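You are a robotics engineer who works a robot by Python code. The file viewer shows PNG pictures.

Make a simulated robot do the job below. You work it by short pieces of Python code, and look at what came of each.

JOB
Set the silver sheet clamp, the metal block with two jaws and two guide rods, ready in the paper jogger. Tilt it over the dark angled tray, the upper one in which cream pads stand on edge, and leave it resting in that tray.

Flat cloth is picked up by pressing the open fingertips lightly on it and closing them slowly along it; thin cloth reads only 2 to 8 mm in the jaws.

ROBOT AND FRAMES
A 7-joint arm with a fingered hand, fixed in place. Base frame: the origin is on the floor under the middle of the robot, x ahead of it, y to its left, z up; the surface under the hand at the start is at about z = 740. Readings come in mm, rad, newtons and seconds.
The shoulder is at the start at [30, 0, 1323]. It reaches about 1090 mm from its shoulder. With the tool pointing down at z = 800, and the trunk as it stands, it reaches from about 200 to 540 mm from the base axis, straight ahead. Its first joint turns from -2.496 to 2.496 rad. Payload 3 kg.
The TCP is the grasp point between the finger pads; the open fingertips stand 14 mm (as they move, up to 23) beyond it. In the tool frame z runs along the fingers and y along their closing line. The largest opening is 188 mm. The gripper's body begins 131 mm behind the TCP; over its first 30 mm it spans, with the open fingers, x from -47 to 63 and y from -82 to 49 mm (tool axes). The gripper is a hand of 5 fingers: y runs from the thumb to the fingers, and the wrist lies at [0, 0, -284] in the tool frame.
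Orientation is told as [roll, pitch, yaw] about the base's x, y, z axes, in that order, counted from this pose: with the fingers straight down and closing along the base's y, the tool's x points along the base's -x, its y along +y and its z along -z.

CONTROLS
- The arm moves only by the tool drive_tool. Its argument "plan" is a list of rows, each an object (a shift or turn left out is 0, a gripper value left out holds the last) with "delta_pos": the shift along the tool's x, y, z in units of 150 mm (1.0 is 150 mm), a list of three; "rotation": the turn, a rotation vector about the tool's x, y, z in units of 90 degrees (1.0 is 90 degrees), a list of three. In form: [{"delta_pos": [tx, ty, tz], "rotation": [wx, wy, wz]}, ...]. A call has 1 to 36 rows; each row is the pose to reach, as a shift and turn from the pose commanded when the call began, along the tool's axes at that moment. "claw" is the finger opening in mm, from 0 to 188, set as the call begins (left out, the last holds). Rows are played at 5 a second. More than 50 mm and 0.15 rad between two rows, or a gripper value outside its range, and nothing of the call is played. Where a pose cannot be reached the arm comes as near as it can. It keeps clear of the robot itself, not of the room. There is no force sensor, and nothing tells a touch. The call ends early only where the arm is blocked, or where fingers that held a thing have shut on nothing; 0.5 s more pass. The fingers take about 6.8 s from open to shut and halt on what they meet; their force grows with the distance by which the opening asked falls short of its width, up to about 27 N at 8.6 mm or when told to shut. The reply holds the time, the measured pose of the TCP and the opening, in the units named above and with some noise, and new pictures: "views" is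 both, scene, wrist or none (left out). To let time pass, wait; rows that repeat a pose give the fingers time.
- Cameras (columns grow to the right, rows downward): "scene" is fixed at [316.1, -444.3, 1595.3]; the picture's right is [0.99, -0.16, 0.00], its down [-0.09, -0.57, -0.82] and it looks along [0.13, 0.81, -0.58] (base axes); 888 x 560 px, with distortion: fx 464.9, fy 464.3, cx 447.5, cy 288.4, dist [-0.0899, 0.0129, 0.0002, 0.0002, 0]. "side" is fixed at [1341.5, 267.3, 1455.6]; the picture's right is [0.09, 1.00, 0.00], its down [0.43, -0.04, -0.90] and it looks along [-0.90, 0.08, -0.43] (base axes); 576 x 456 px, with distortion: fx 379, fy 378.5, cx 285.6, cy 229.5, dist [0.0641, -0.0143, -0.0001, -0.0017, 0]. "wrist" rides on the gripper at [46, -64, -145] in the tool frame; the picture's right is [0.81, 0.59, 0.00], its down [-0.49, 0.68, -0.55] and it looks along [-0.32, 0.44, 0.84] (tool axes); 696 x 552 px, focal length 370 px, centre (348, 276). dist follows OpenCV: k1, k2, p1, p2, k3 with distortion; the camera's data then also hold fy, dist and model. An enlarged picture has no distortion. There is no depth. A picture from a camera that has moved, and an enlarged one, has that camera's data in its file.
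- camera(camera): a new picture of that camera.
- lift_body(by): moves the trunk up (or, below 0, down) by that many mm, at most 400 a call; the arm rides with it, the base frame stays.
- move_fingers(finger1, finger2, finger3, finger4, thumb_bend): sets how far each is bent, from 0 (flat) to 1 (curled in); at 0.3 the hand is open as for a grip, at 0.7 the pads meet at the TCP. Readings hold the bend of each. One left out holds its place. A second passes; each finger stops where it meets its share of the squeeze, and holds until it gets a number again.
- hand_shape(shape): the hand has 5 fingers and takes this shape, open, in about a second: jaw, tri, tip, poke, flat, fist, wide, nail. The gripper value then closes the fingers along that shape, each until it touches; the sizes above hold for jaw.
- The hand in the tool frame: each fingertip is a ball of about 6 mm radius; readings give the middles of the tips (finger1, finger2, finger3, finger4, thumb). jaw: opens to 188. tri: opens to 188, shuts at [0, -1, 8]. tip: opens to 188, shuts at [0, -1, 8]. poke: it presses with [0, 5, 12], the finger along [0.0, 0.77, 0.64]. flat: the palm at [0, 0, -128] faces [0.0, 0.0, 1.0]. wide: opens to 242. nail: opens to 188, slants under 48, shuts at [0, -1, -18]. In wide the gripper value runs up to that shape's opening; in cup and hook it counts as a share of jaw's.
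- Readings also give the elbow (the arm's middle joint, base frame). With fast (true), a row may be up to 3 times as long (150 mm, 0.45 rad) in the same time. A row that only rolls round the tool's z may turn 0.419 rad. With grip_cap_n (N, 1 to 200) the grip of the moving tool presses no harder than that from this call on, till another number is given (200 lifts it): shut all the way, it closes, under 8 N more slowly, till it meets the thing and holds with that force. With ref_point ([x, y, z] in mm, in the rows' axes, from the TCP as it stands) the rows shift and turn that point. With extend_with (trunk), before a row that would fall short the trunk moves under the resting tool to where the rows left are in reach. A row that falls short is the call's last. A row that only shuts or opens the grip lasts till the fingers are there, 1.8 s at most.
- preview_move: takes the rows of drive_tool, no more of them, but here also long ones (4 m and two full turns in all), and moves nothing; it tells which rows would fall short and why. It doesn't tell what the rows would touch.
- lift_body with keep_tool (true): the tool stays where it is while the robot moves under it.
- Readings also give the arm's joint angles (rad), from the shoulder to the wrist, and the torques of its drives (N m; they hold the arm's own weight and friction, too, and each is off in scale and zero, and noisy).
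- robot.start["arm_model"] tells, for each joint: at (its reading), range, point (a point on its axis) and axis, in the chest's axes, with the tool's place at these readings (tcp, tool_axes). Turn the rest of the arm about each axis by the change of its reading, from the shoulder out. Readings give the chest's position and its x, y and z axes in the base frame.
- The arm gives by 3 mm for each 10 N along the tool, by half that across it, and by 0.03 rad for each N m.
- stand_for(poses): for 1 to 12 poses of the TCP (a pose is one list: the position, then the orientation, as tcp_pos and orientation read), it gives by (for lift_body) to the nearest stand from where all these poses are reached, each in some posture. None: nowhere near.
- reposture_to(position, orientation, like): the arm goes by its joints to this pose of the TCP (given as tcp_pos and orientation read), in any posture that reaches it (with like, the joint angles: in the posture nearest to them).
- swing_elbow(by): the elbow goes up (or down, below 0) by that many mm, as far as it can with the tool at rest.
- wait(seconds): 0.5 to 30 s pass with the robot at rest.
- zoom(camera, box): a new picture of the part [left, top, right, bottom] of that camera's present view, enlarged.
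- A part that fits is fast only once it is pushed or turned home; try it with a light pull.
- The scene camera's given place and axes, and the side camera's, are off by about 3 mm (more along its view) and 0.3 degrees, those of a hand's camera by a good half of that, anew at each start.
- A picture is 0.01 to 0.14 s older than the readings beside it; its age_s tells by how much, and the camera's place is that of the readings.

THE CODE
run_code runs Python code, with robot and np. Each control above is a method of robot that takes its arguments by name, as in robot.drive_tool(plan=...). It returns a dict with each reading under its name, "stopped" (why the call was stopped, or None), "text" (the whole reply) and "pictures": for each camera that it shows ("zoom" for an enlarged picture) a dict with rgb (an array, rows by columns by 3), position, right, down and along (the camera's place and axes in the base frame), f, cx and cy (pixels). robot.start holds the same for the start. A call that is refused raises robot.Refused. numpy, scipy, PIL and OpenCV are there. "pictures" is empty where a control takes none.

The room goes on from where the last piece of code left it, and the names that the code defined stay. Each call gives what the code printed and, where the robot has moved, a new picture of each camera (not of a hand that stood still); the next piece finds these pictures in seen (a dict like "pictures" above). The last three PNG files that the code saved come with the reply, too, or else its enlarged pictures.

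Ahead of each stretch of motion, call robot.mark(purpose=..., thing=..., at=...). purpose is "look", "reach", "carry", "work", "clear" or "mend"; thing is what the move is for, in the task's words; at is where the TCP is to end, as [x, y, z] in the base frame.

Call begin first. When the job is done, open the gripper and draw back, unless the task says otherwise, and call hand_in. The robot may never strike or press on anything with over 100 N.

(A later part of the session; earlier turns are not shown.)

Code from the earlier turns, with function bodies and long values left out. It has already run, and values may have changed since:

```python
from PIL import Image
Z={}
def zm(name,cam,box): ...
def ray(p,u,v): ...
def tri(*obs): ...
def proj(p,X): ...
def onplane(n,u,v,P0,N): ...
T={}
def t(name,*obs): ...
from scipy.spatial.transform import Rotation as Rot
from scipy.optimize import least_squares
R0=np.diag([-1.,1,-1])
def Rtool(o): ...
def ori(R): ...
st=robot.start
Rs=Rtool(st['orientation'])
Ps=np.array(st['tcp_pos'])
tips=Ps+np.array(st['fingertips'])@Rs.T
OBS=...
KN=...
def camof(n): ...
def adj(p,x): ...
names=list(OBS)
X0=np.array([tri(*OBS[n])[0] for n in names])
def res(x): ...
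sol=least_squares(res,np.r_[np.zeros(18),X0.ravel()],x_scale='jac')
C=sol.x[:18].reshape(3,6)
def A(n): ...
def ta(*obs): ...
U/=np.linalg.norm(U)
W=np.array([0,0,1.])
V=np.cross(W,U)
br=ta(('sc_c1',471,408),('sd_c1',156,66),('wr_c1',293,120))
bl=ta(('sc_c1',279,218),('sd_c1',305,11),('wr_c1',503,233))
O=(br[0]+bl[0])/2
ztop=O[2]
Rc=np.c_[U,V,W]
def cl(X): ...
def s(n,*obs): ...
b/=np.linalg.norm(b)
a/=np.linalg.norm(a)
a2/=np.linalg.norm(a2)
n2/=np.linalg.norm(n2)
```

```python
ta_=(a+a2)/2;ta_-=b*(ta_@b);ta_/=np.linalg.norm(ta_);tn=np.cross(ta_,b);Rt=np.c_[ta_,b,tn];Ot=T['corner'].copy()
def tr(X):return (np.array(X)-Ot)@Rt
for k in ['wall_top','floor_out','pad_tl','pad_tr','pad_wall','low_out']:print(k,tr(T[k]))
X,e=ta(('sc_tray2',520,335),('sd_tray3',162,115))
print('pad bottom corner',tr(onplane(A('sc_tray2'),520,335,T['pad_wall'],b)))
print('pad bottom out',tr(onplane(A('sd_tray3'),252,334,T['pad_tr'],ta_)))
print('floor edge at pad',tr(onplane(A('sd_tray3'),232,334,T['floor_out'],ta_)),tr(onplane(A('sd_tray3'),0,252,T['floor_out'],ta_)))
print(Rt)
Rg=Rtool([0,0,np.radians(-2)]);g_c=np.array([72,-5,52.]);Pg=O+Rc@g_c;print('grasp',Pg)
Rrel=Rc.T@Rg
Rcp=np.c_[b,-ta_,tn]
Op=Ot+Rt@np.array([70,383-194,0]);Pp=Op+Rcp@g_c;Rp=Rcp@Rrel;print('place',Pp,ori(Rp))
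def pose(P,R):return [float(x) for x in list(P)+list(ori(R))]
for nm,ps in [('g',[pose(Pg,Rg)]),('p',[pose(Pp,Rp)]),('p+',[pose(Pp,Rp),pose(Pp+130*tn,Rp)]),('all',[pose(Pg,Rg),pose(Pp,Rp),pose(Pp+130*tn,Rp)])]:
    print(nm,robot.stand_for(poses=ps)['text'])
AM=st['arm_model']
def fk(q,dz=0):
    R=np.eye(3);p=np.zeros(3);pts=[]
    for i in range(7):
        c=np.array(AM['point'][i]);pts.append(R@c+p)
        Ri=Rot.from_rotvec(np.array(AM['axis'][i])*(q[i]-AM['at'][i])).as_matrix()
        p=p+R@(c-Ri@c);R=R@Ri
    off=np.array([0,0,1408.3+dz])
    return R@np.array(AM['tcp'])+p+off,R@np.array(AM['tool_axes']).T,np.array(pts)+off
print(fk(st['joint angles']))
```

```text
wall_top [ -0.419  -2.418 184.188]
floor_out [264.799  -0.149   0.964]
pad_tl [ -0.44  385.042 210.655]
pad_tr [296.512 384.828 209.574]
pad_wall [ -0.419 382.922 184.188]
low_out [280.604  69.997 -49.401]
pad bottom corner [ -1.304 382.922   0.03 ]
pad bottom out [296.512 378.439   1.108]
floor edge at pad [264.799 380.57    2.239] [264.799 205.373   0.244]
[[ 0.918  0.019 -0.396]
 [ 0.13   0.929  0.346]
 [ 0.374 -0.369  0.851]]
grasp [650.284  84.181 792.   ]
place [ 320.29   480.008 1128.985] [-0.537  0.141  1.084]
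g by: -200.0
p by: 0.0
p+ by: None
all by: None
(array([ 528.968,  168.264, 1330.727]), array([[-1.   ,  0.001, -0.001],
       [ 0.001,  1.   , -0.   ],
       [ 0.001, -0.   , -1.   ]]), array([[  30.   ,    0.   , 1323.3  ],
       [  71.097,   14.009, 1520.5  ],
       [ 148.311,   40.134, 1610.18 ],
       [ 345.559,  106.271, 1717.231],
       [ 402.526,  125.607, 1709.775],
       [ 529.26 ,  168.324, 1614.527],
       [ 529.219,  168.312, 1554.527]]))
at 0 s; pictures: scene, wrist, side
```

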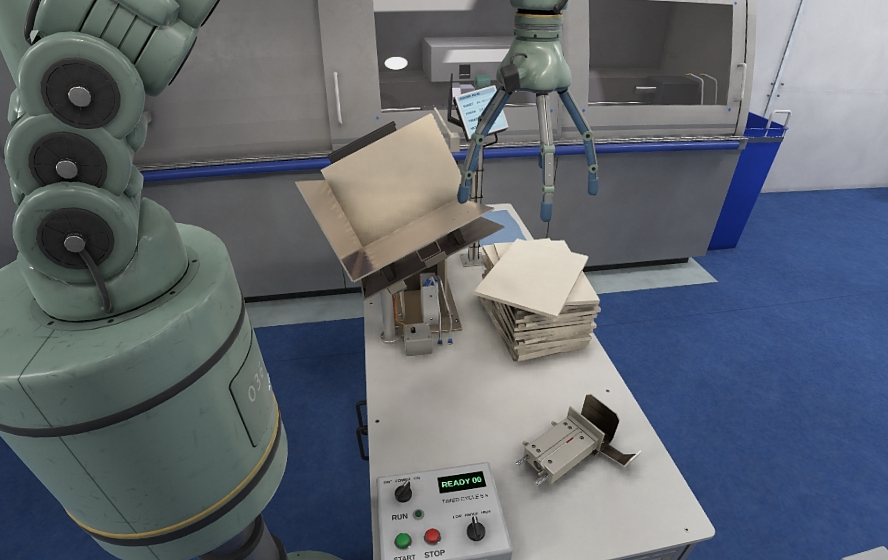

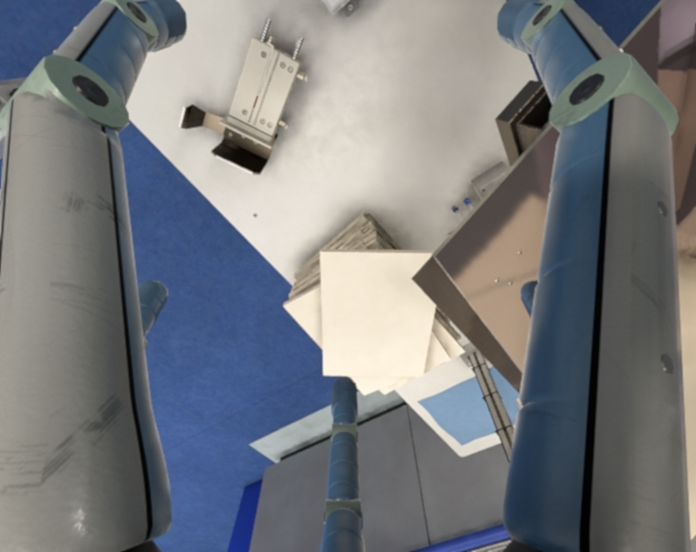

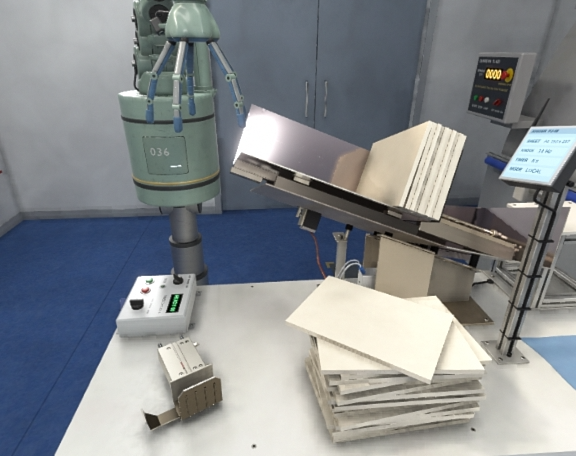

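```python
RG=np.array(AM['range'])
def ik(P,R,dz,q0,wreg=0.5):
    def f(q):
        p,Rr,_=fk(q,dz)
        return np.r_[p-P,300*Rot.from_matrix(Rr@R.T).as_rotvec(),wreg*(q-q0)*np.array([1,3,2,4,1,3,1])]
    s=least_squares(f,np.clip(q0,RG[:,0]+1e-4,RG[:,1]-1e-4),bounds=(RG[:,0],RG[:,1]))
    return s.x,np.linalg.norm(s.fun[:3]),np.degrees(np.linalg.norm(s.fun[3:6])/300)
q0=np.array(st['joint angles'])
for dz in [-200,-250,-300,-400]:
    q,e,er=ik(Pg,Rg,dz,q0);print('g',dz,q,round(e,1),round(er,1))
for dz in [-150,-100,-50,0,50]:
    q=q0+np.array([-.8,0,0,0,0,0,0])
    for h in [0,50,100,130,180]:
        q,e,er=ik(Pp+h*tn,Rp,dz,q);print('p',dz,h,q,round(e,1),round(er,1),fk(q,dz)[2][3])
for h in [30,60,90,110]:
    print(h,robot.stand_for(poses=[pose(Pp+h*tn,Rp)])['text'])
```

```text
g -200 [-0.136  0.584  0.    -0.032  0.     0.472 -1.401] 36.8 5.8
g -250 [-0.136  0.557  0.    -0.032  0.     0.509 -1.401] 25.3 4.2
g -300 [-0.136  0.528  0.    -0.032 -0.     0.545 -1.401] 16.9 2.9
g -400 [-0.136  0.471  0.    -0.032 -0.     0.611 -1.401] 7.8 1.4
p -150 0 [-1.247  0.406 -0.063  0.055 -0.47   0.65  -1.457] 0.0 0.0 [ 128.128  377.878 1410.987]
p -150 50 [-1.358  0.391 -0.014  0.037 -0.526  0.681 -1.507] 5.3 1.1 [ 106.34   381.267 1427.125]
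p -150 100 [-1.417  0.356 -0.001  0.057 -0.537  0.681 -1.491] 15.3 3.2 [  87.981  376.678 1462.733]
p -150 130 [-1.451  0.337  0.005  0.067 -0.546  0.681 -1.482] 22.2 4.7 [  77.278  372.261 1481.987]
p -150 180 [-1.504  0.308  0.013  0.079 -0.564  0.681 -1.47 ] 35.1 7.6 [  60.209  362.956 1510.559]
p -100 0 [-1.255  0.443 -0.056  0.04  -0.478  0.634 -1.433] 0.0 0.0 [ 128.483  380.353 1422.28 ]
p -100 50 [-1.329  0.435 -0.033  0.008 -0.513  0.681 -1.489] 3.1 0.6 [ 110.294  384.83  1431.164]
p -100 100 [-1.391  0.397 -0.017  0.032 -0.516  0.681 -1.47 ] 10.9 2.2 [  92.63   384.796 1470.35 ]
p -100 130 [-1.425  0.376 -0.009  0.044 -0.521  0.681 -1.461] 16.6 3.4 [  82.063  382.581 1491.9  ]
p -100 180 [-1.48   0.344  0.001  0.06  -0.533  0.681 -1.447] 27.7 5.9 [  64.928  376.077 1524.443]
p -50 0 [-1.268  0.503 -0.047 -0.019 -0.51   0.649 -1.467] 1.4 0.2 [ 125.786  375.798 1410.074]
p -50 50 [-1.305  0.477 -0.049 -0.019 -0.51   0.675 -1.469] 4.2 0.7 [ 112.122  382.674 1436.526]
p -50 100 [-1.362  0.441 -0.036  0.003 -0.504  0.681 -1.452] 9.3 1.8 [  96.275  387.596 1474.947]
p -50 130 [-1.398  0.418 -0.026  0.018 -0.504  0.681 -1.441] 13.6 2.7 [  86.155  388.197 1498.462]
p -50 180 [-1.455  0.384 -0.013  0.038 -0.509  0.681 -1.426] 22.7 4.6 [  69.307  385.538 1534.57 ]
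p 0 0 [-1.271  0.531 -0.044 -0.02  -0.503  0.619 -1.427] 7.1 1.3 [ 123.996  369.619 1430.654]
p 0 50 [-1.308  0.506 -0.046 -0.02  -0.5    0.647 -1.428] 7.9 1.4 [ 111.2    378.628 1456.771]
p 0 100 [-1.343  0.48  -0.048 -0.02  -0.499  0.672 -1.43 ] 10.9 2.0 [  97.8    385.153 1483.28 ]
p 0 130 [-1.37   0.462 -0.045 -0.013 -0.497  0.681 -1.426] 13.8 2.5 [  89.127  388.18  1502.592]
p 0 180 [-1.428  0.425 -0.029  0.011 -0.493  0.681 -1.407] 20.3 3.9 [  73.093  390.313 1541.625]
p 50 0 [-1.274  0.559 -0.042 -0.021 -0.497  0.586 -1.39 ] 15.0 2.7 [ 121.829  361.272 1452.791]
p 50 50 [-1.31   0.534 -0.043 -0.021 -0.492  0.616 -1.39 ] 13.8 2.5 [ 109.789  372.249 1478.072]
p 50 100 [-1.346  0.509 -0.045 -0.02  -0.489  0.643 -1.391] 14.8 2.7 [  97.139  380.86  1504.005]
p 50 130 [-1.367  0.493 -0.046 -0.02  -0.488  0.659 -1.392] 16.6 3.0 [  89.308  384.847 1519.732]
p 50 180 [-1.402  0.468 -0.047 -0.019 -0.487  0.681 -1.392] 21.2 3.8 [  75.889  389.565 1546.588]
30 by: 0.0
60 by: 0.0
90 by: 0.0
110 by: 0.0
at 0 s; pictures: scene, wrist, side
```

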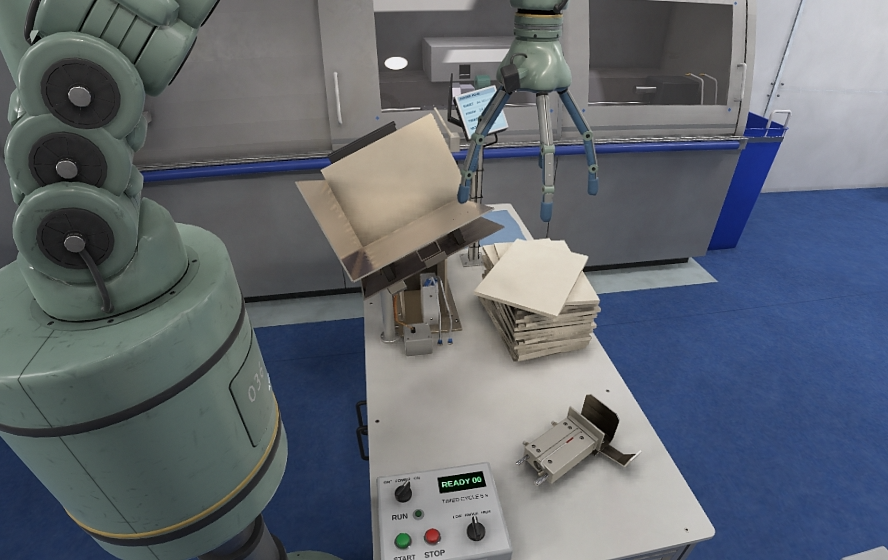

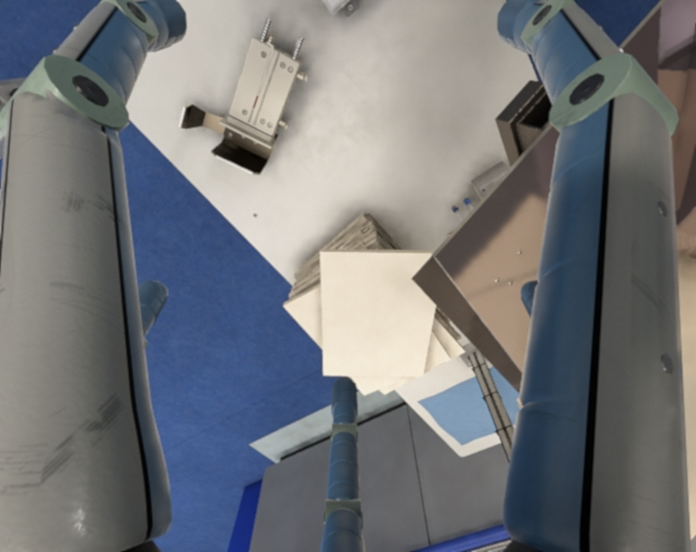

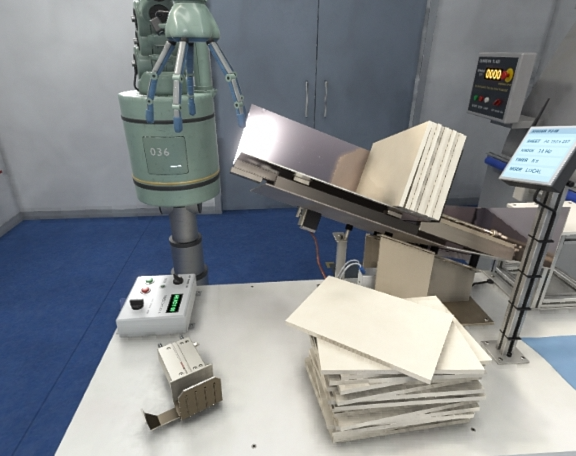

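```python
def Rx(t):c,s_=np.cos(t),np.sin(t);return np.array([[1,0,0],[0,c,-s_],[0,s_,c]])
def Ry(t):c,s_=np.cos(t),np.sin(t);return np.array([[c,0,s_],[0,1,0],[-s_,0,c]])
def Rz(t):c,s_=np.cos(t),np.sin(t);return np.array([[c,-s_,0],[s_,c,0],[0,0,1]])
L=60.6;Rfix=np.eye(3)
def fk(q,dz=0):
    p=np.array([30,0,1408.3+dz]);R=Rz(-q[0]);pts=[p]
    def go(l):
        nonlocal p;p=p+R[:,2]*l;pts.append(p)
    for i in range(3):R=R@Ry(q[1]);go(L)
    for i in range(2):R=R@Rx(q[2]);go(L)
    for i in range(4):R=R@Ry(q[3]);go(L)
    R=R@Rz(q[4]);go(56.4)
    for i in range(3):R=R@Ry(q[5]);go(L)
    R=R@Rz(q[6]);go(283.8-L)
    return p,R@Rfix,np.array(pts)
p_,R_,_=fk(AM['at']);Rfix=R_.T@np.array(AM['tool_axes']).T;print(p_,Rfix)
Rfix=Rot.from_matrix(Rfix).as_matrix()
for dz in [-150,-200,-250,-300]:
    q,e,er=ik(Pg,Rg,dz,q0);print('g',dz,q,round(e,1),round(er,1))
for dz in [-200,-100,0,50]:
    q=q0+np.array([-.8,0,0,0,0,0,0])
    for h in [0,50,100,130,180]:
        q,e,er=ik(Pp+h*tn,Rp,dz,q);print('p',dz,h,q,round(e,1),round(er,1),fk(q,dz)[2][8])
```

```text
[ 529.317  167.905 1331.247] [[ 0. -1. -0.]
 [ 1.  0. -0.]
 [ 0. -0.  1.]]
g -150 [-0.135  0.646  0.    -0.025 -0.     0.432 -1.401] 2.2 0.4
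g -200 [-0.151  0.583  0.011  0.031  0.004  0.422 -1.408] 0.0 0.0
g -250 [-0.157  0.531  0.015  0.071  0.001  0.422 -1.409] 0.0 0.0
g -300 [-0.161  0.491  0.018  0.089 -0.004  0.438 -1.41 ] 0.0 0.0
p -200 0 [-1.268  0.4   -0.054  0.049 -0.482  0.663 -1.475] 0.0 0.0 [ 124.026  399.979 1421.176]
p -200 50 [-1.461  0.388  0.04   0.032 -0.583  0.681 -1.532] 9.5 2.3 [  95.429  397.722 1440.913]
p -200 100 [-1.516  0.359  0.045  0.043 -0.604  0.681 -1.519] 23.0 5.5 [  75.585  385.079 1468.619]
p -200 130 [-1.547  0.344  0.047  0.048 -0.617  0.681 -1.512] 31.6 7.6 [  64.35   377.059 1483.339]
p -200 180 [-1.597  0.321  0.049  0.052 -0.642  0.681 -1.504] 46.6 11.3 [  46.682  363.518 1504.863]
p -100 0 [-1.249  0.419 -0.063  0.114 -0.442  0.568 -1.327] 0.0 0.0 [ 131.22   410.078 1475.202]
p -100 50 [-1.303  0.432 -0.054  0.051 -0.464  0.638 -1.389] 0.0 0.0 [ 113.857  416.603 1482.821]
p -100 100 [-1.467  0.436  0.025  0.006 -0.543  0.681 -1.473] 5.8 1.3 [  87.105  419.755 1494.357]
p -100 130 [-1.5    0.417  0.03   0.015 -0.552  0.681 -1.465] 12.9 3.1 [  75.456  413.501 1513.68 ]
p -100 180 [-1.552  0.388  0.036  0.026 -0.569  0.681 -1.453] 25.9 6.2 [  56.984  401.6   1542.733]
p 0 0 [-1.259  0.476 -0.053  0.12  -0.462  0.51  -1.242] 0.0 0.0 [ 136.585  423.498 1505.248]
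p 0 50 [-1.302  0.471 -0.051  0.085 -0.453  0.562 -1.278] 0.0 0.0 [ 119.304  427.677 1524.437]
p 0 100 [-1.353  0.482 -0.044  0.023 -0.468  0.631 -1.34 ] 0.0 0.0 [ 101.443  433.34  1532.916]
p 0 130 [-1.448  0.503  0.001 -0.035 -0.513  0.681 -1.424] 1.0 0.2 [  84.85   438.569 1529.004]
p 0 180 [-1.502  0.467  0.012 -0.015 -0.517  0.681 -1.409] 11.3 2.6 [  66.319  431.825 1565.2  ]
p 50 0 [-1.273  0.516 -0.042  0.103 -0.478  0.494 -1.22 ] 0.0 0.0 [ 137.757  428.134 1512.91 ]
p 50 50 [-1.312  0.504 -0.043  0.079 -0.462  0.539 -1.248] 0.0 0.0 [ 120.776  432.842 1536.11 ]
p 50 100 [-1.356  0.506 -0.04   0.032 -0.463  0.599 -1.294] 0.0 0.0 [ 103.37   437.659 1550.616]
p 50 130 [-1.387  0.522 -0.036 -0.02  -0.483  0.65  -1.348] 0.0 0.0 [  91.884  441.473 1549.888]
p 50 180 [-1.477  0.511 -0.003 -0.042 -0.504  0.681 -1.391] 6.7 1.5 [  70.207  441.581 1571.408]
at 0 s; pictures: none, as the robot has not moved
```

```python
from scipy.spatial.transform import Slerp
from math import comb
CMD=[np.array([529.5,168.0,1331.3]),Rot.from_matrix(np.array(AM['tool_axes']).T).as_matrix()]
def rows(poses):
    P0,Rr=CMD
    return [{'delta_pos':[float(x) for x in Rr.T@(P-P0)/150],'rotation':[float(x) for x in Rot.from_matrix(Rr.T@R).as_rotvec()/(np.pi/2)]} for P,R in poses]
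def steps(poses):
    pp=[tuple(CMD)]+list(poses)
    return np.array([[np.linalg.norm(b_[0]-a_[0]),Rot.from_matrix(a_[1].T@b_[1]).magnitude()] for a_,b_ in zip(pp,pp[1:])])
def drive(poses,**k):
    r=robot.drive_tool(plan=rows(poses),**k)
    CMD[0],CMD[1]=poses[-1][0].copy(),poses[-1][1].copy()
    print(r['text']);print('stopped',r['stopped'],'err',np.array(r['tcp_pos'])-CMD[0],Rot.from_matrix(Rtool(r['orientation'])@CMD[1].T).as_rotvec())
    return r
def bez(cp,t):
    n=len(cp)-1;return sum(comb(n,i)*(1-t)**(n-i)*t**i*np.array(c,float) for i,c in enumerate(cp))
def prof(n,up=3,down=3):
    v=np.ones(n)
    for i in range(up):v[i]*=(i+1)/(up+1)
    for i in range(down):v[-1-i]*=(i+1)/(down+1)
    return np.cumsum(v)/v.sum()
def curve(cp,ss):
    ts=np.linspace(0,1,400);P=np.array([bez(cp,t) for t in ts]);d=np.r_[0,np.cumsum(np.linalg.norm(np.diff(P,axis=0),axis=1))]
    return [bez(cp,np.interp(s_*d[-1],d,ts)) for s_ in ss]
def sl(Ra,Rb,t):return Slerp([0,1],Rot.from_matrix([Ra,Rb]))(float(np.clip(t,0,1))).as_matrix()
TH=np.radians([-18,54,126,198,270])
def handpts(r=100):
    pts=[];k=(r-6)/94
    prof_=np.array([[33,-128],[38+35*k,-68],[25+67*k,-26],[r,12]])
    for th in TH:
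        for p1,p2 in zip(prof_,prof_[1:]):
            for t_ in np.linspace(0,1,5):
                rr,z=p1+(p2-p1)*t_;pts.append([rr*np.cos(th),rr*np.sin(th),z,7])
    for z in range(-150,-300,-30):pts.append([0,0,z,50])
    pts.append([46,-64,-150,24])
    return np.array(pts)
BOX={'floor':([-4,0,-50],[265,520,0]),'low':([-10,70,-55],[281,800,-48]),'wall':([-4,-2,0],[0,520,185]),'pads':([0,380,0],[297,500,212])}
def clear(X,rad=0):
    Y=tr(X);out={}
    for k,(lo,hi) in BOX.items():
        d=np.maximum(np.array(lo)-Y,Y-np.array(hi));out[k]=round(float(np.min(np.linalg.norm(np.maximum(d,0),axis=1)+np.minimum(d.max(1),0)-rad)))
    return out
P1=Pg+[0,0,340];ss=prof(11)
path1=[(P,sl(CMD[1],Rg,s_)) for P,s_ in zip(curve([CMD[0],[P1[0],P1[1],1320],P1],ss),ss)]
q=q0;H=handpts()
for P,R in path1:
    q,e,er=ik(P,R,0,q);print(P,round(e,1),clear(P+H[:,:3]@R.T,H[:,3]),min(clear(fk(q,0)[2][:-1],80).values()))
print(steps(path1).max(0));print(robot.preview_move(plan=rows(path1))['text'])
```

```text
[ 536.616  163.062 1330.466] 0.0 {'floor': 67, 'low': 139, 'wall': 241, 'pads': 398} 233
[ 550.732  153.266 1327.718] 0.0 {'floor': 60, 'low': 141, 'wall': 254, 'pads': 406} 235
[ 571.32   138.979 1320.497] 0.0 {'floor': 54, 'low': 135, 'wall': 271, 'pads': 416} 236
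[ 596.508  121.5   1304.216] 0.0 {'floor': 57, 'low': 129, 'wall': 289, 'pads': 425} 233
[ 617.215  107.13  1280.363] 0.0 {'floor': 65, 'low': 124, 'wall': 301, 'pads': 430} 226
[ 632.268   96.684 1250.86 ] 0.0 {'floor': 65, 'low': 121, 'wall': 309, 'pads': 432} 213
[ 642.036   89.905 1218.193] 0.0 {'floor': 71, 'low': 120, 'wall': 313, 'pads': 432} 197
[ 647.606   86.04  1184.074] 0.0 {'floor': 83, 'low': 125, 'wall': 315, 'pads': 431} 181
[ 649.661   84.613 1158.093] 0.0 {'floor': 91, 'low': 131, 'wall': 317, 'pads': 430} 168
[ 650.218   84.227 1140.702] 0.0 {'floor': 98, 'low': 135, 'wall': 319, 'pads': 430} 160
[ 650.284   84.181 1132.   ] 0.0 {'floor': 101, 'low': 137, 'wall': 319, 'pads': 430} 155
[34.786  0.004]
every row is in reach
fingertips at the last pose, as now bent (base frame): [[554.0, 57.0, 1124.0], [594.0, 167.0, 1124.0], [712.0, 163.0, 1124.0], [744.0, 50.0, 1124.0], [647.0, -16.0, 1124.0]]
at 0 s; pictures: scene, wrist, side
```

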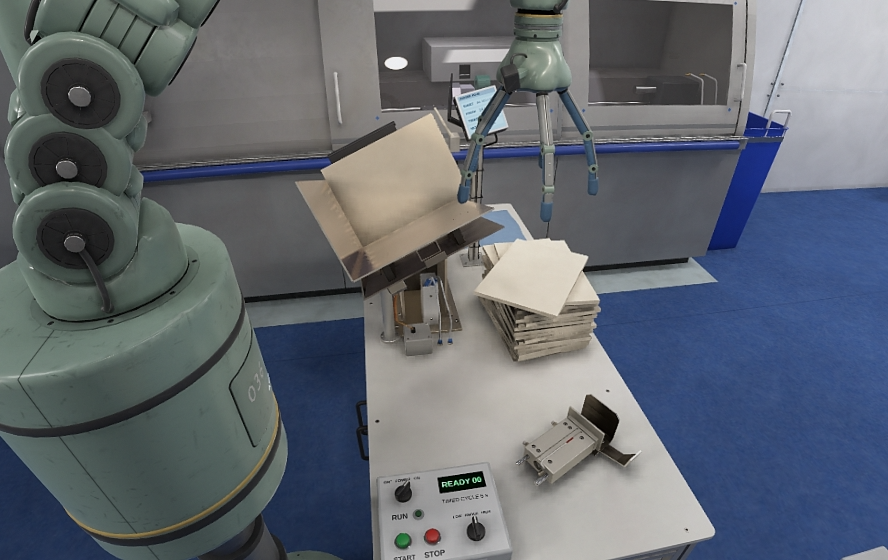

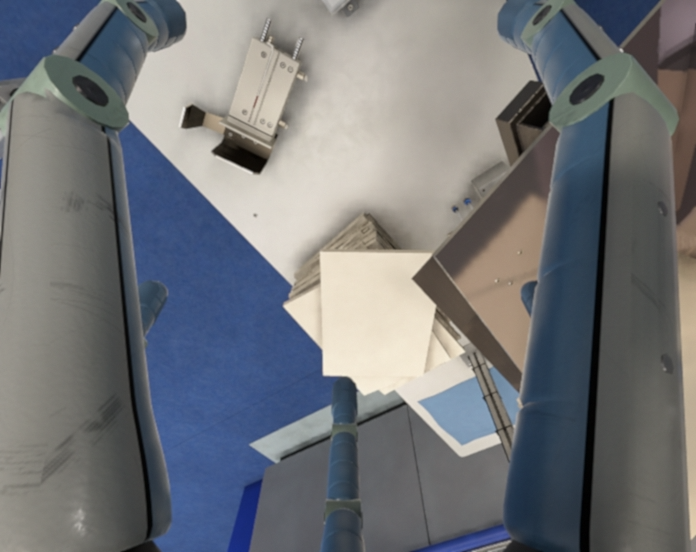

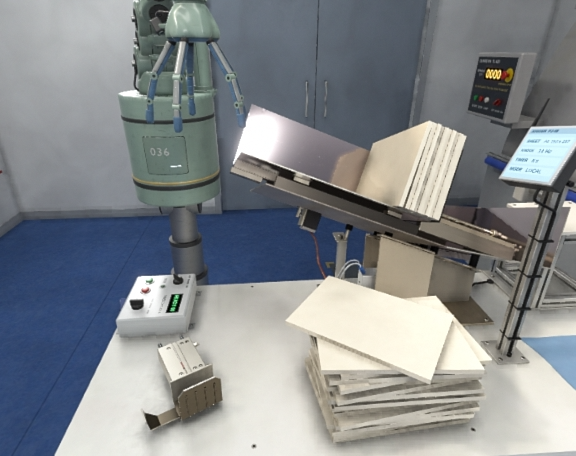

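```python
robot.mark(purpose='reach',thing='silver sheet clamp',at=[float(x) for x in Pg])
r=drive(path1,claw=180,views='wrist');Z['wr_a']=r['pictures']['wrist'];ra=r
if r['stopped'] is None:
    z0=r['chest position'][2]
    r=robot.lift_body(by=-200);print(r['text']);CMD[0]=CMD[0]+[0,0,-200];rb=r
    Z['wr_b']=robot.camera(camera='wrist')['pictures']['wrist']
    print({k:v for k,v in Z['wr_b'].items() if k!='rgb'})
    print(proj('wr_b',[T[k] for k in ['s1','s2','s3','s4','s5','s6']]))
```

```text
clock: 2.8
tcp_pos: [649.2, 85.5, 1131.8]
orientation: [-0.003, 0.0, -0.034]
gripper_width: 179.7
shape: jaw
bend: [0.32, 0.32, 0.32, 0.32, 0.32]
fingertips: [[90.9, -30.6, 7.2], [55.9, 77.1, 7.8], [-55.6, 76.7, 8.0], [-91.4, -30.0, 7.8], [0.7, -96.2, 8.3]]
joint angles: [-0.213, 0.466, 0.052, 0.089, -0.021, 0.463, -1.422]
joint torques: [0.42, -13.66, -0.28, -5.56, 0.11, 0.5, -0.2]
elbow: [461.1, 65.1, 1529.8]
joints allow a turn about the tool's z of: [4.538, -1.745]
trunk travel left (down, up): [-432.0, 58.0]
chest position: [0.1, 0.2, 1408.8]
chest axes: [[1.0, 0.0, 0.0], [0.0, 1.0, 0.0], [0.0, 0.0, 1.0]]
stopped None err [-1.084  1.319 -0.2  ] [-0.003  0.     0.001]
clock: 6.0
tcp_pos: [650.2, 84.5, 932.3]
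orientation: [-0.002, 0.0, -0.034]
gripper_width: 179.7
shape: jaw
bend: [0.32, 0.32, 0.32, 0.32, 0.32]
fingertips: [[90.9, -30.6, 7.2], [55.9, 77.1, 7.8], [-55.6, 76.7, 8.0], [-91.4, -30.0, 7.8], [0.7, -96.2, 8.3]]
joint angles: [-0.227, 0.466, 0.061, 0.089, -0.024, 0.463, -1.428]
joint torques: [0.5, -14.72, -0.85, -3.85, 0.22, 0.06, -0.26]
elbow: [459.9, 65.7, 1327.0]
trunk travel left (down, up): [-232.0, 258.0]
chest position: [0.3, 1.0, 1208.1]
chest axes: [[1.0, 0.0, 0.0], [0.0, 1.0, 0.0], [0.0, 0.0, 1.0]]
{'position': array([ 601.3,   23.5, 1075.7]), 'right': array([-0.788,  0.615, -0.001]), 'down': array([0.516, 0.663, 0.542]), 'along': array([ 0.335,  0.427, -0.84 ]), 'f': 369.7, 'cx': 348.0, 'cy': 276.0, 'age_s': 0.029}
[[368.111  74.507]
 [410.025  97.039]
 [426.308 105.827]
 [314.619 197.306]
 [351.203 213.342]
 [365.735 219.626]]
at 6 s; pictures: scene, wrist, side
```

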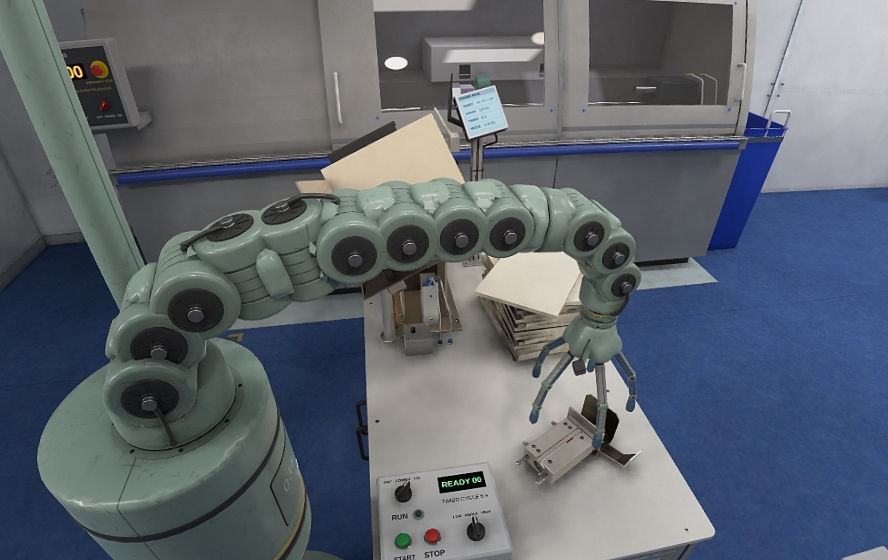

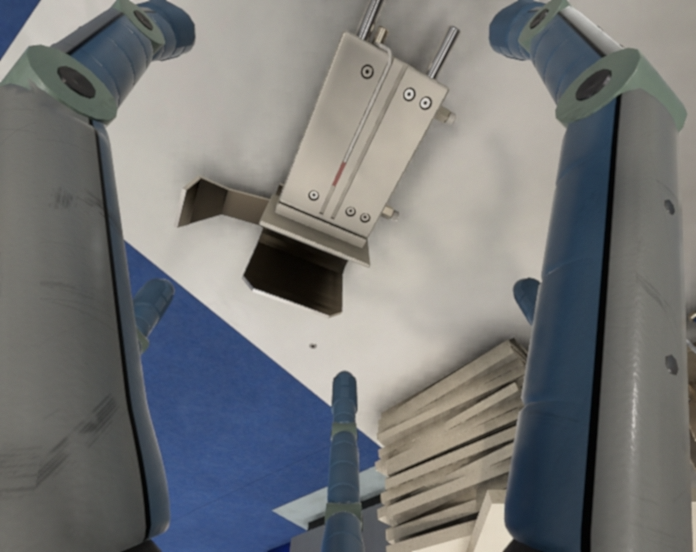

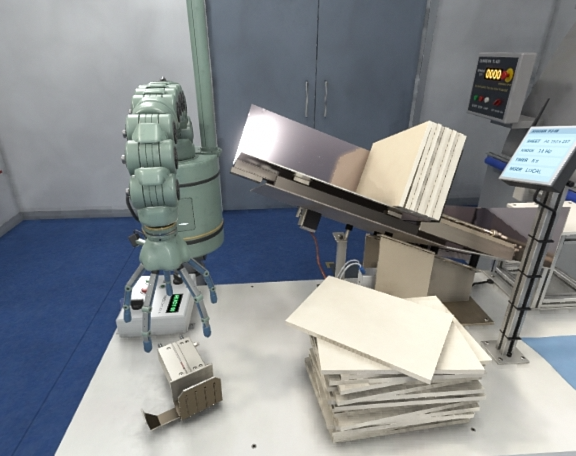

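```python
Cw_t=np.r_[Rs.T@C[2,:3],Rs.T@C[2,3:]]
def AW(p,R): return adj(p,np.r_[R@Cw_t[:3],R@Cw_t[3:]])
Rb=Rtool(rb['orientation'])
p=zm('wr_b2','wrist',[165,0,545,330]);pa=AW(p,Rb)
from PIL import ImageDraw
im=Image.fromarray(p['rgb']).resize((1392,1104));d=ImageDraw.Draw(im)
g_c=np.array([72,-5,47.]);Pg=O+Rc@g_c
tp=Pg+np.array(rb['fingertips'])@Rg.T;print(cl(tp))
for (u,v),X in zip(proj(pa,tp)*2,tp):
    rr=2*p['f']*6.5/((X-pa['position'])@pa['along']);d.ellipse([u-rr,v-rr,u+rr,v+rr],outline='red',width=2)
for u,v in proj(pa,[T[k] for k in ['s1','s2','s3','s4','s5','s6','jaw1_r','jaw1_l']])*2:d.ellipse([u-2,v-2,u+2,v+2],fill='lime')
im.save('ov.png')
print(proj(AW(Z['wr_b'],Rb),np.array(rb['tcp_pos'])+np.array(rb['fingertips'])@Rb.T))
```

```text
wr_b2 (552, 696, 3) {'position': array([ 601.3,   23.5, 1075.7]), 'right': array([-0.788,  0.615, -0.001]), 'down': array([0.516, 0.663, 0.542]), 'along': array([ 0.335,  0.427, -0.84 ]), 'f': 618.4, 'cx': 336.3, 'cy': 461.7, 'age_s': 0.029}
[[-22.316  12.427  39.8  ]
 [ 60.609  89.549  39.2  ]
 [157.865  35.017  39.   ]
 [137.305 -75.634  39.2  ]
 [ 24.641 -88.738  38.7  ]]
[[500.971  35.596]
 [522.079 290.766]
 [343.354 379.743]
 [160.228 290.824]
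 [178.072  35.424]]
at 6 s; pictures: wr_b2.png, ov.png
```

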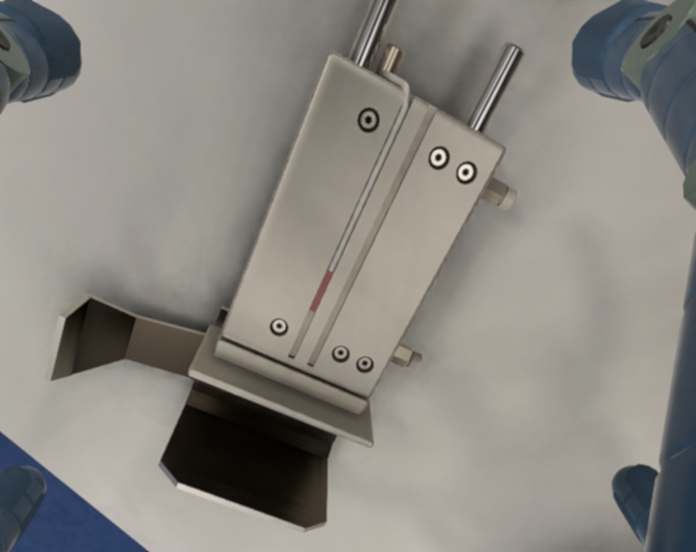

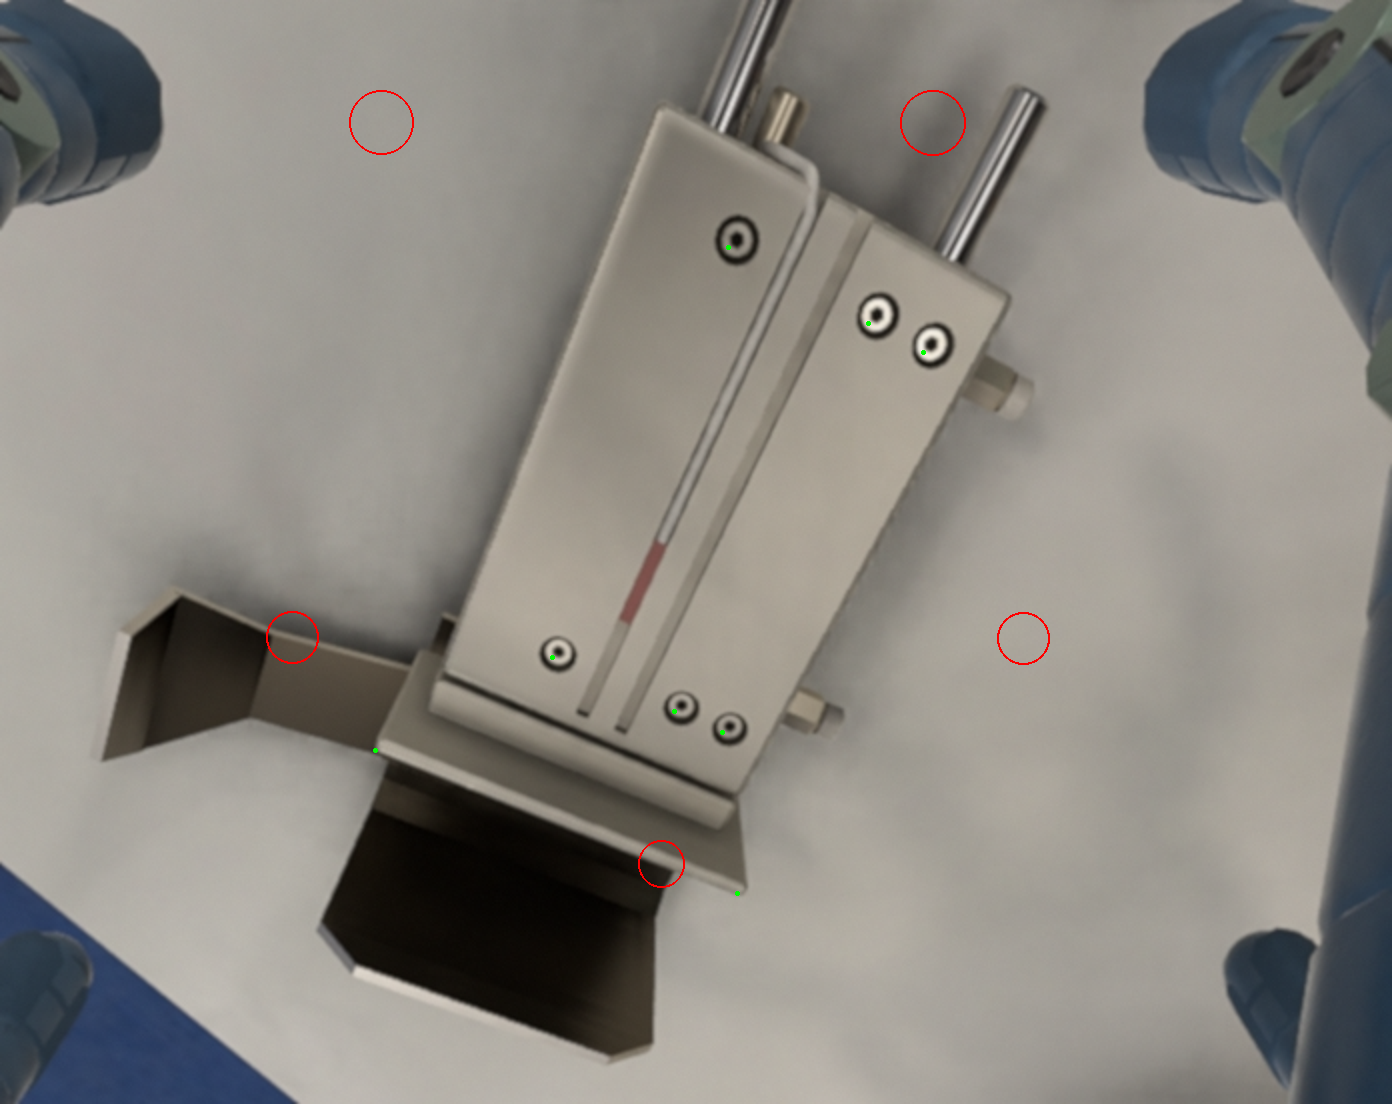

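```python
O=O-1.8*U
Rg=Rtool([0,0,np.radians(-1)]);g_c=np.array([73,-6,46.]);Pg=O+Rc@g_c
ss=prof(9,2,4);path2=[(CMD[0]+(Pg-CMD[0])*np.array([min(1,2*s_),min(1,2*s_),s_]),sl(CMD[1],Rg,2*s_)) for s_ in ss]
pv=robot.preview_move(plan=rows(path2))['text'];print(pv,steps(path2).max(0))
if pv.startswith('every row'):
    robot.mark(purpose='reach',thing='silver sheet clamp',at=[float(x) for x in Pg])
    r=drive(path2);rg0=r
    print(cl(np.array(r['tcp_pos'])+np.array(r['fingertips'])@Rtool(r['orientation']).T))
    Z['wr_g0']=robot.camera(camera='wrist')['pictures']['wrist']
    zm('sc_g','scene',[500,370,660,505]);zm('sd_g','side',[115,310,250,440])
```

```text
every row is in reach
fingertips at the last pose, as now bent (base frame): [[558.0, 55.0, 777.0], [595.0, 162.0, 777.0], [707.0, 160.0, 777.0], [740.0, 52.0, 777.0], [648.0, -12.0, 777.0]] [24.337  0.006]
clock: 8.3
tcp_pos: [648.2, 85.1, 785.9]
orientation: [0.003, 0.002, -0.018]
gripper_width: 179.7
shape: jaw
bend: [0.32, 0.32, 0.32, 0.32, 0.32]
fingertips: [[90.9, -30.6, 7.2], [55.9, 77.1, 7.8], [-55.6, 76.7, 8.0], [-91.4, -30.0, 7.8], [0.7, -96.2, 8.3]]
joint angles: [-0.194, 0.586, 0.04, 0.033, 0.019, 0.417, -1.445]
joint torques: [0.06, -14.38, 0.01, -4.08, 0.15, 0.21, -0.26]
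elbow: [468.7, 64.3, 1204.2]
joints allow a turn about the tool's z of: [4.538, -1.571]
trunk travel left (down, up): [-232.0, 258.0]
chest position: [0.3, 1.0, 1208.0]
chest axes: [[1.0, 0.0, 0.0], [0.0, 1.0, 0.0], [0.0, 0.0, 1.0]]
stopped None err [-1.827  2.173 -0.1  ] [ 0.003  0.002 -0.001]
[[-22.237  12.623  38.79 ]
 [ 59.373  91.137  38.443]
 [157.536  38.258  38.019]
 [138.849 -72.725  37.827]
 [ 26.423 -87.73   37.313]]
sc_g (562, 888, 3) {'position': array([ 316.1, -444.3, 1595.3]), 'right': array([ 0.987, -0.16 ,  0.   ]), 'down': array([-0.092, -0.571, -0.816]), 'along': array([ 0.13 ,  0.805, -0.579]), 'f': 1821.8, 'cx': -92.3, 'cy': -321.4, 'age_s': 0.022}
sd_g (454, 576, 3) {'position': array([1341.5,  267.3, 1455.6]), 'right': array([0.091, 0.996, 0.   ]), 'down': array([ 0.425, -0.039, -0.904]), 'along': array([-0.901,  0.082, -0.427]), 'f': 1349.5, 'cx': 648.4, 'cy': -282.5, 'age_s': 0.032}
at 8 s; pictures: scene, wrist, side, sc_g.png, sd_g.png
```

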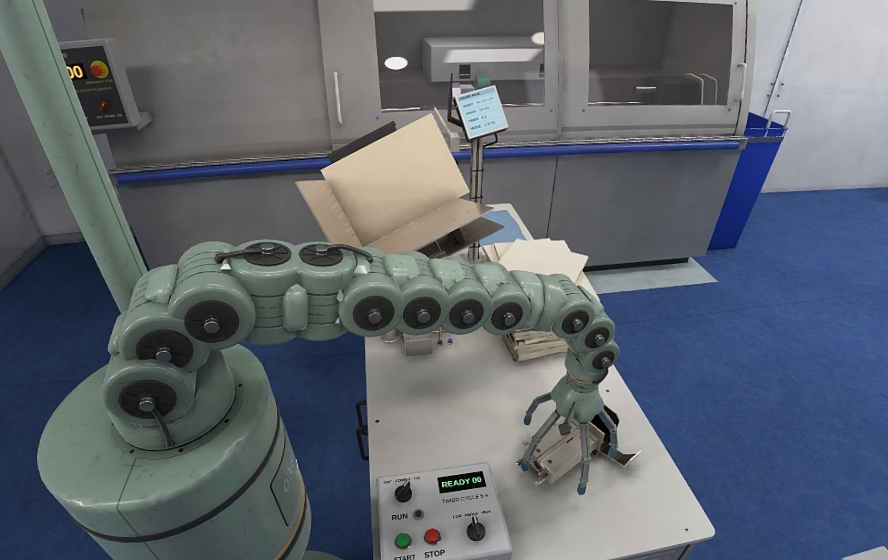

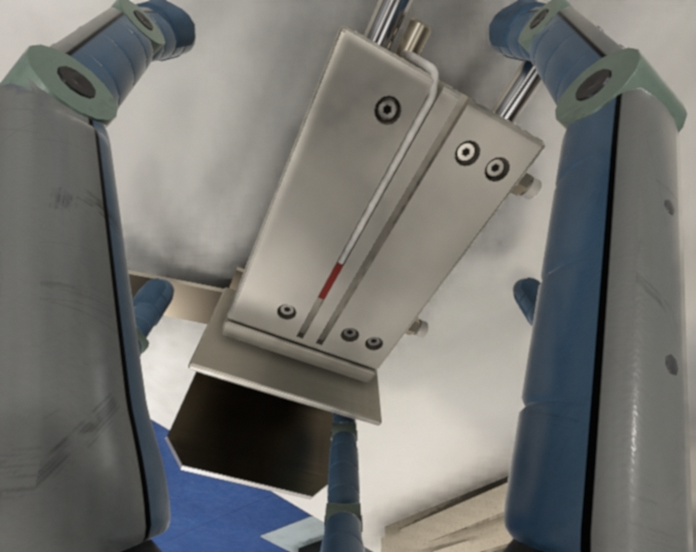

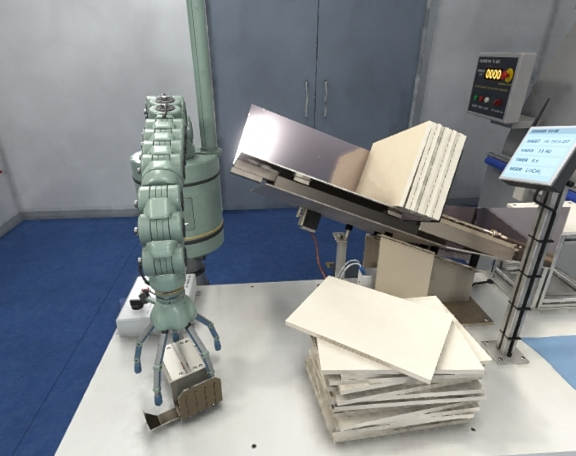

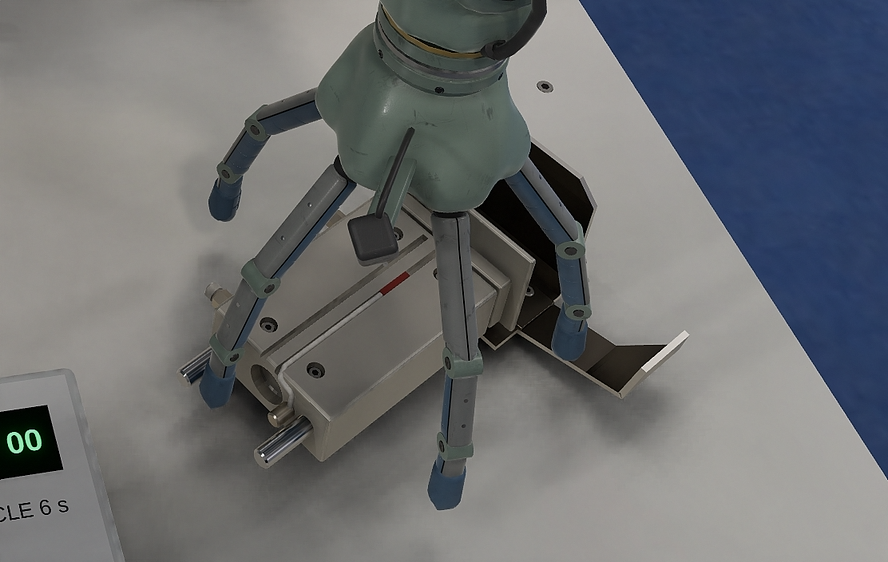

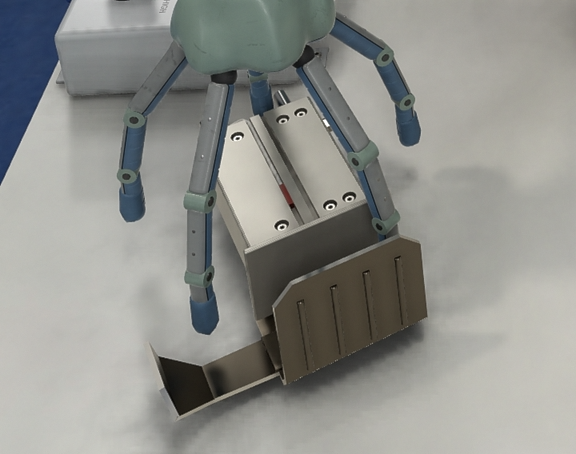

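```python
r=drive([tuple(CMD)]*9,claw=0);rg1=r
print(cl(np.array(r['tcp_pos'])+np.array(r['fingertips'])@Rtool(r['orientation']).T))
zm('sc_g','scene',[500,370,660,505]);zm('sd_g','side',[115,310,250,440])
```

```text
clock: 15.4
tcp_pos: [648.5, 84.5, 785.4]
orientation: [0.003, 0.003, -0.022]
gripper_width: 98.6
shape: jaw
bend: [0.4, 0.52, 0.4, 0.51, 0.52]
fingertips: [[72.9, -23.9, 8.2], [27.9, 39.8, 7.2], [-46.5, 62.7, 7.3], [-49.3, -15.6, 6.8], [0.3, -45.3, 5.5]]
joint angles: [-0.194, 0.588, 0.042, 0.031, 0.021, 0.419, -1.442]
joint torques: [-0.18, -14.26, -1.91, -1.93, 0.44, 2.09, -0.33]
elbow: [468.3, 66.3, 1204.6]
joints allow a turn about the tool's z of: [4.538, -1.571]
trunk travel left (down, up): [-232.0, 258.0]
chest position: [0.5, 1.0, 1208.0]
chest axes: [[1.0, 0.0, -0.0001], [0.0, 1.0, 0.0], [0.0001, 0.0, 1.0]]
stopped None err [-1.527  1.573 -0.6  ] [ 0.003  0.003 -0.005]
[[ -3.163   9.692  37.347]
 [ 66.68   44.398  38.403]
 [143.035  29.244  38.149]
 [108.337 -41.006  38.405]
 [ 50.585 -43.612  39.765]]
sc_g (562, 888, 3) {'position': array([ 316.1, -444.3, 1595.3]), 'right': array([ 0.987, -0.16 ,  0.   ]), 'down': array([-0.092, -0.571, -0.816]), 'along': array([ 0.13 ,  0.805, -0.579]), 'f': 1821.8, 'cx': -92.3, 'cy': -321.4, 'age_s': 0.018}
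sd_g (454, 576, 3) {'position': array([1341.5,  267.3, 1455.6]), 'right': array([0.091, 0.996, 0.   ]), 'down': array([ 0.425, -0.039, -0.904]), 'along': array([-0.901,  0.082, -0.427]), 'f': 1349.5, 'cx': 648.4, 'cy': -282.5, 'age_s': 0.029}
at 15 s; pictures: scene, wrist, side, sc_g.png, sd_g.png
```

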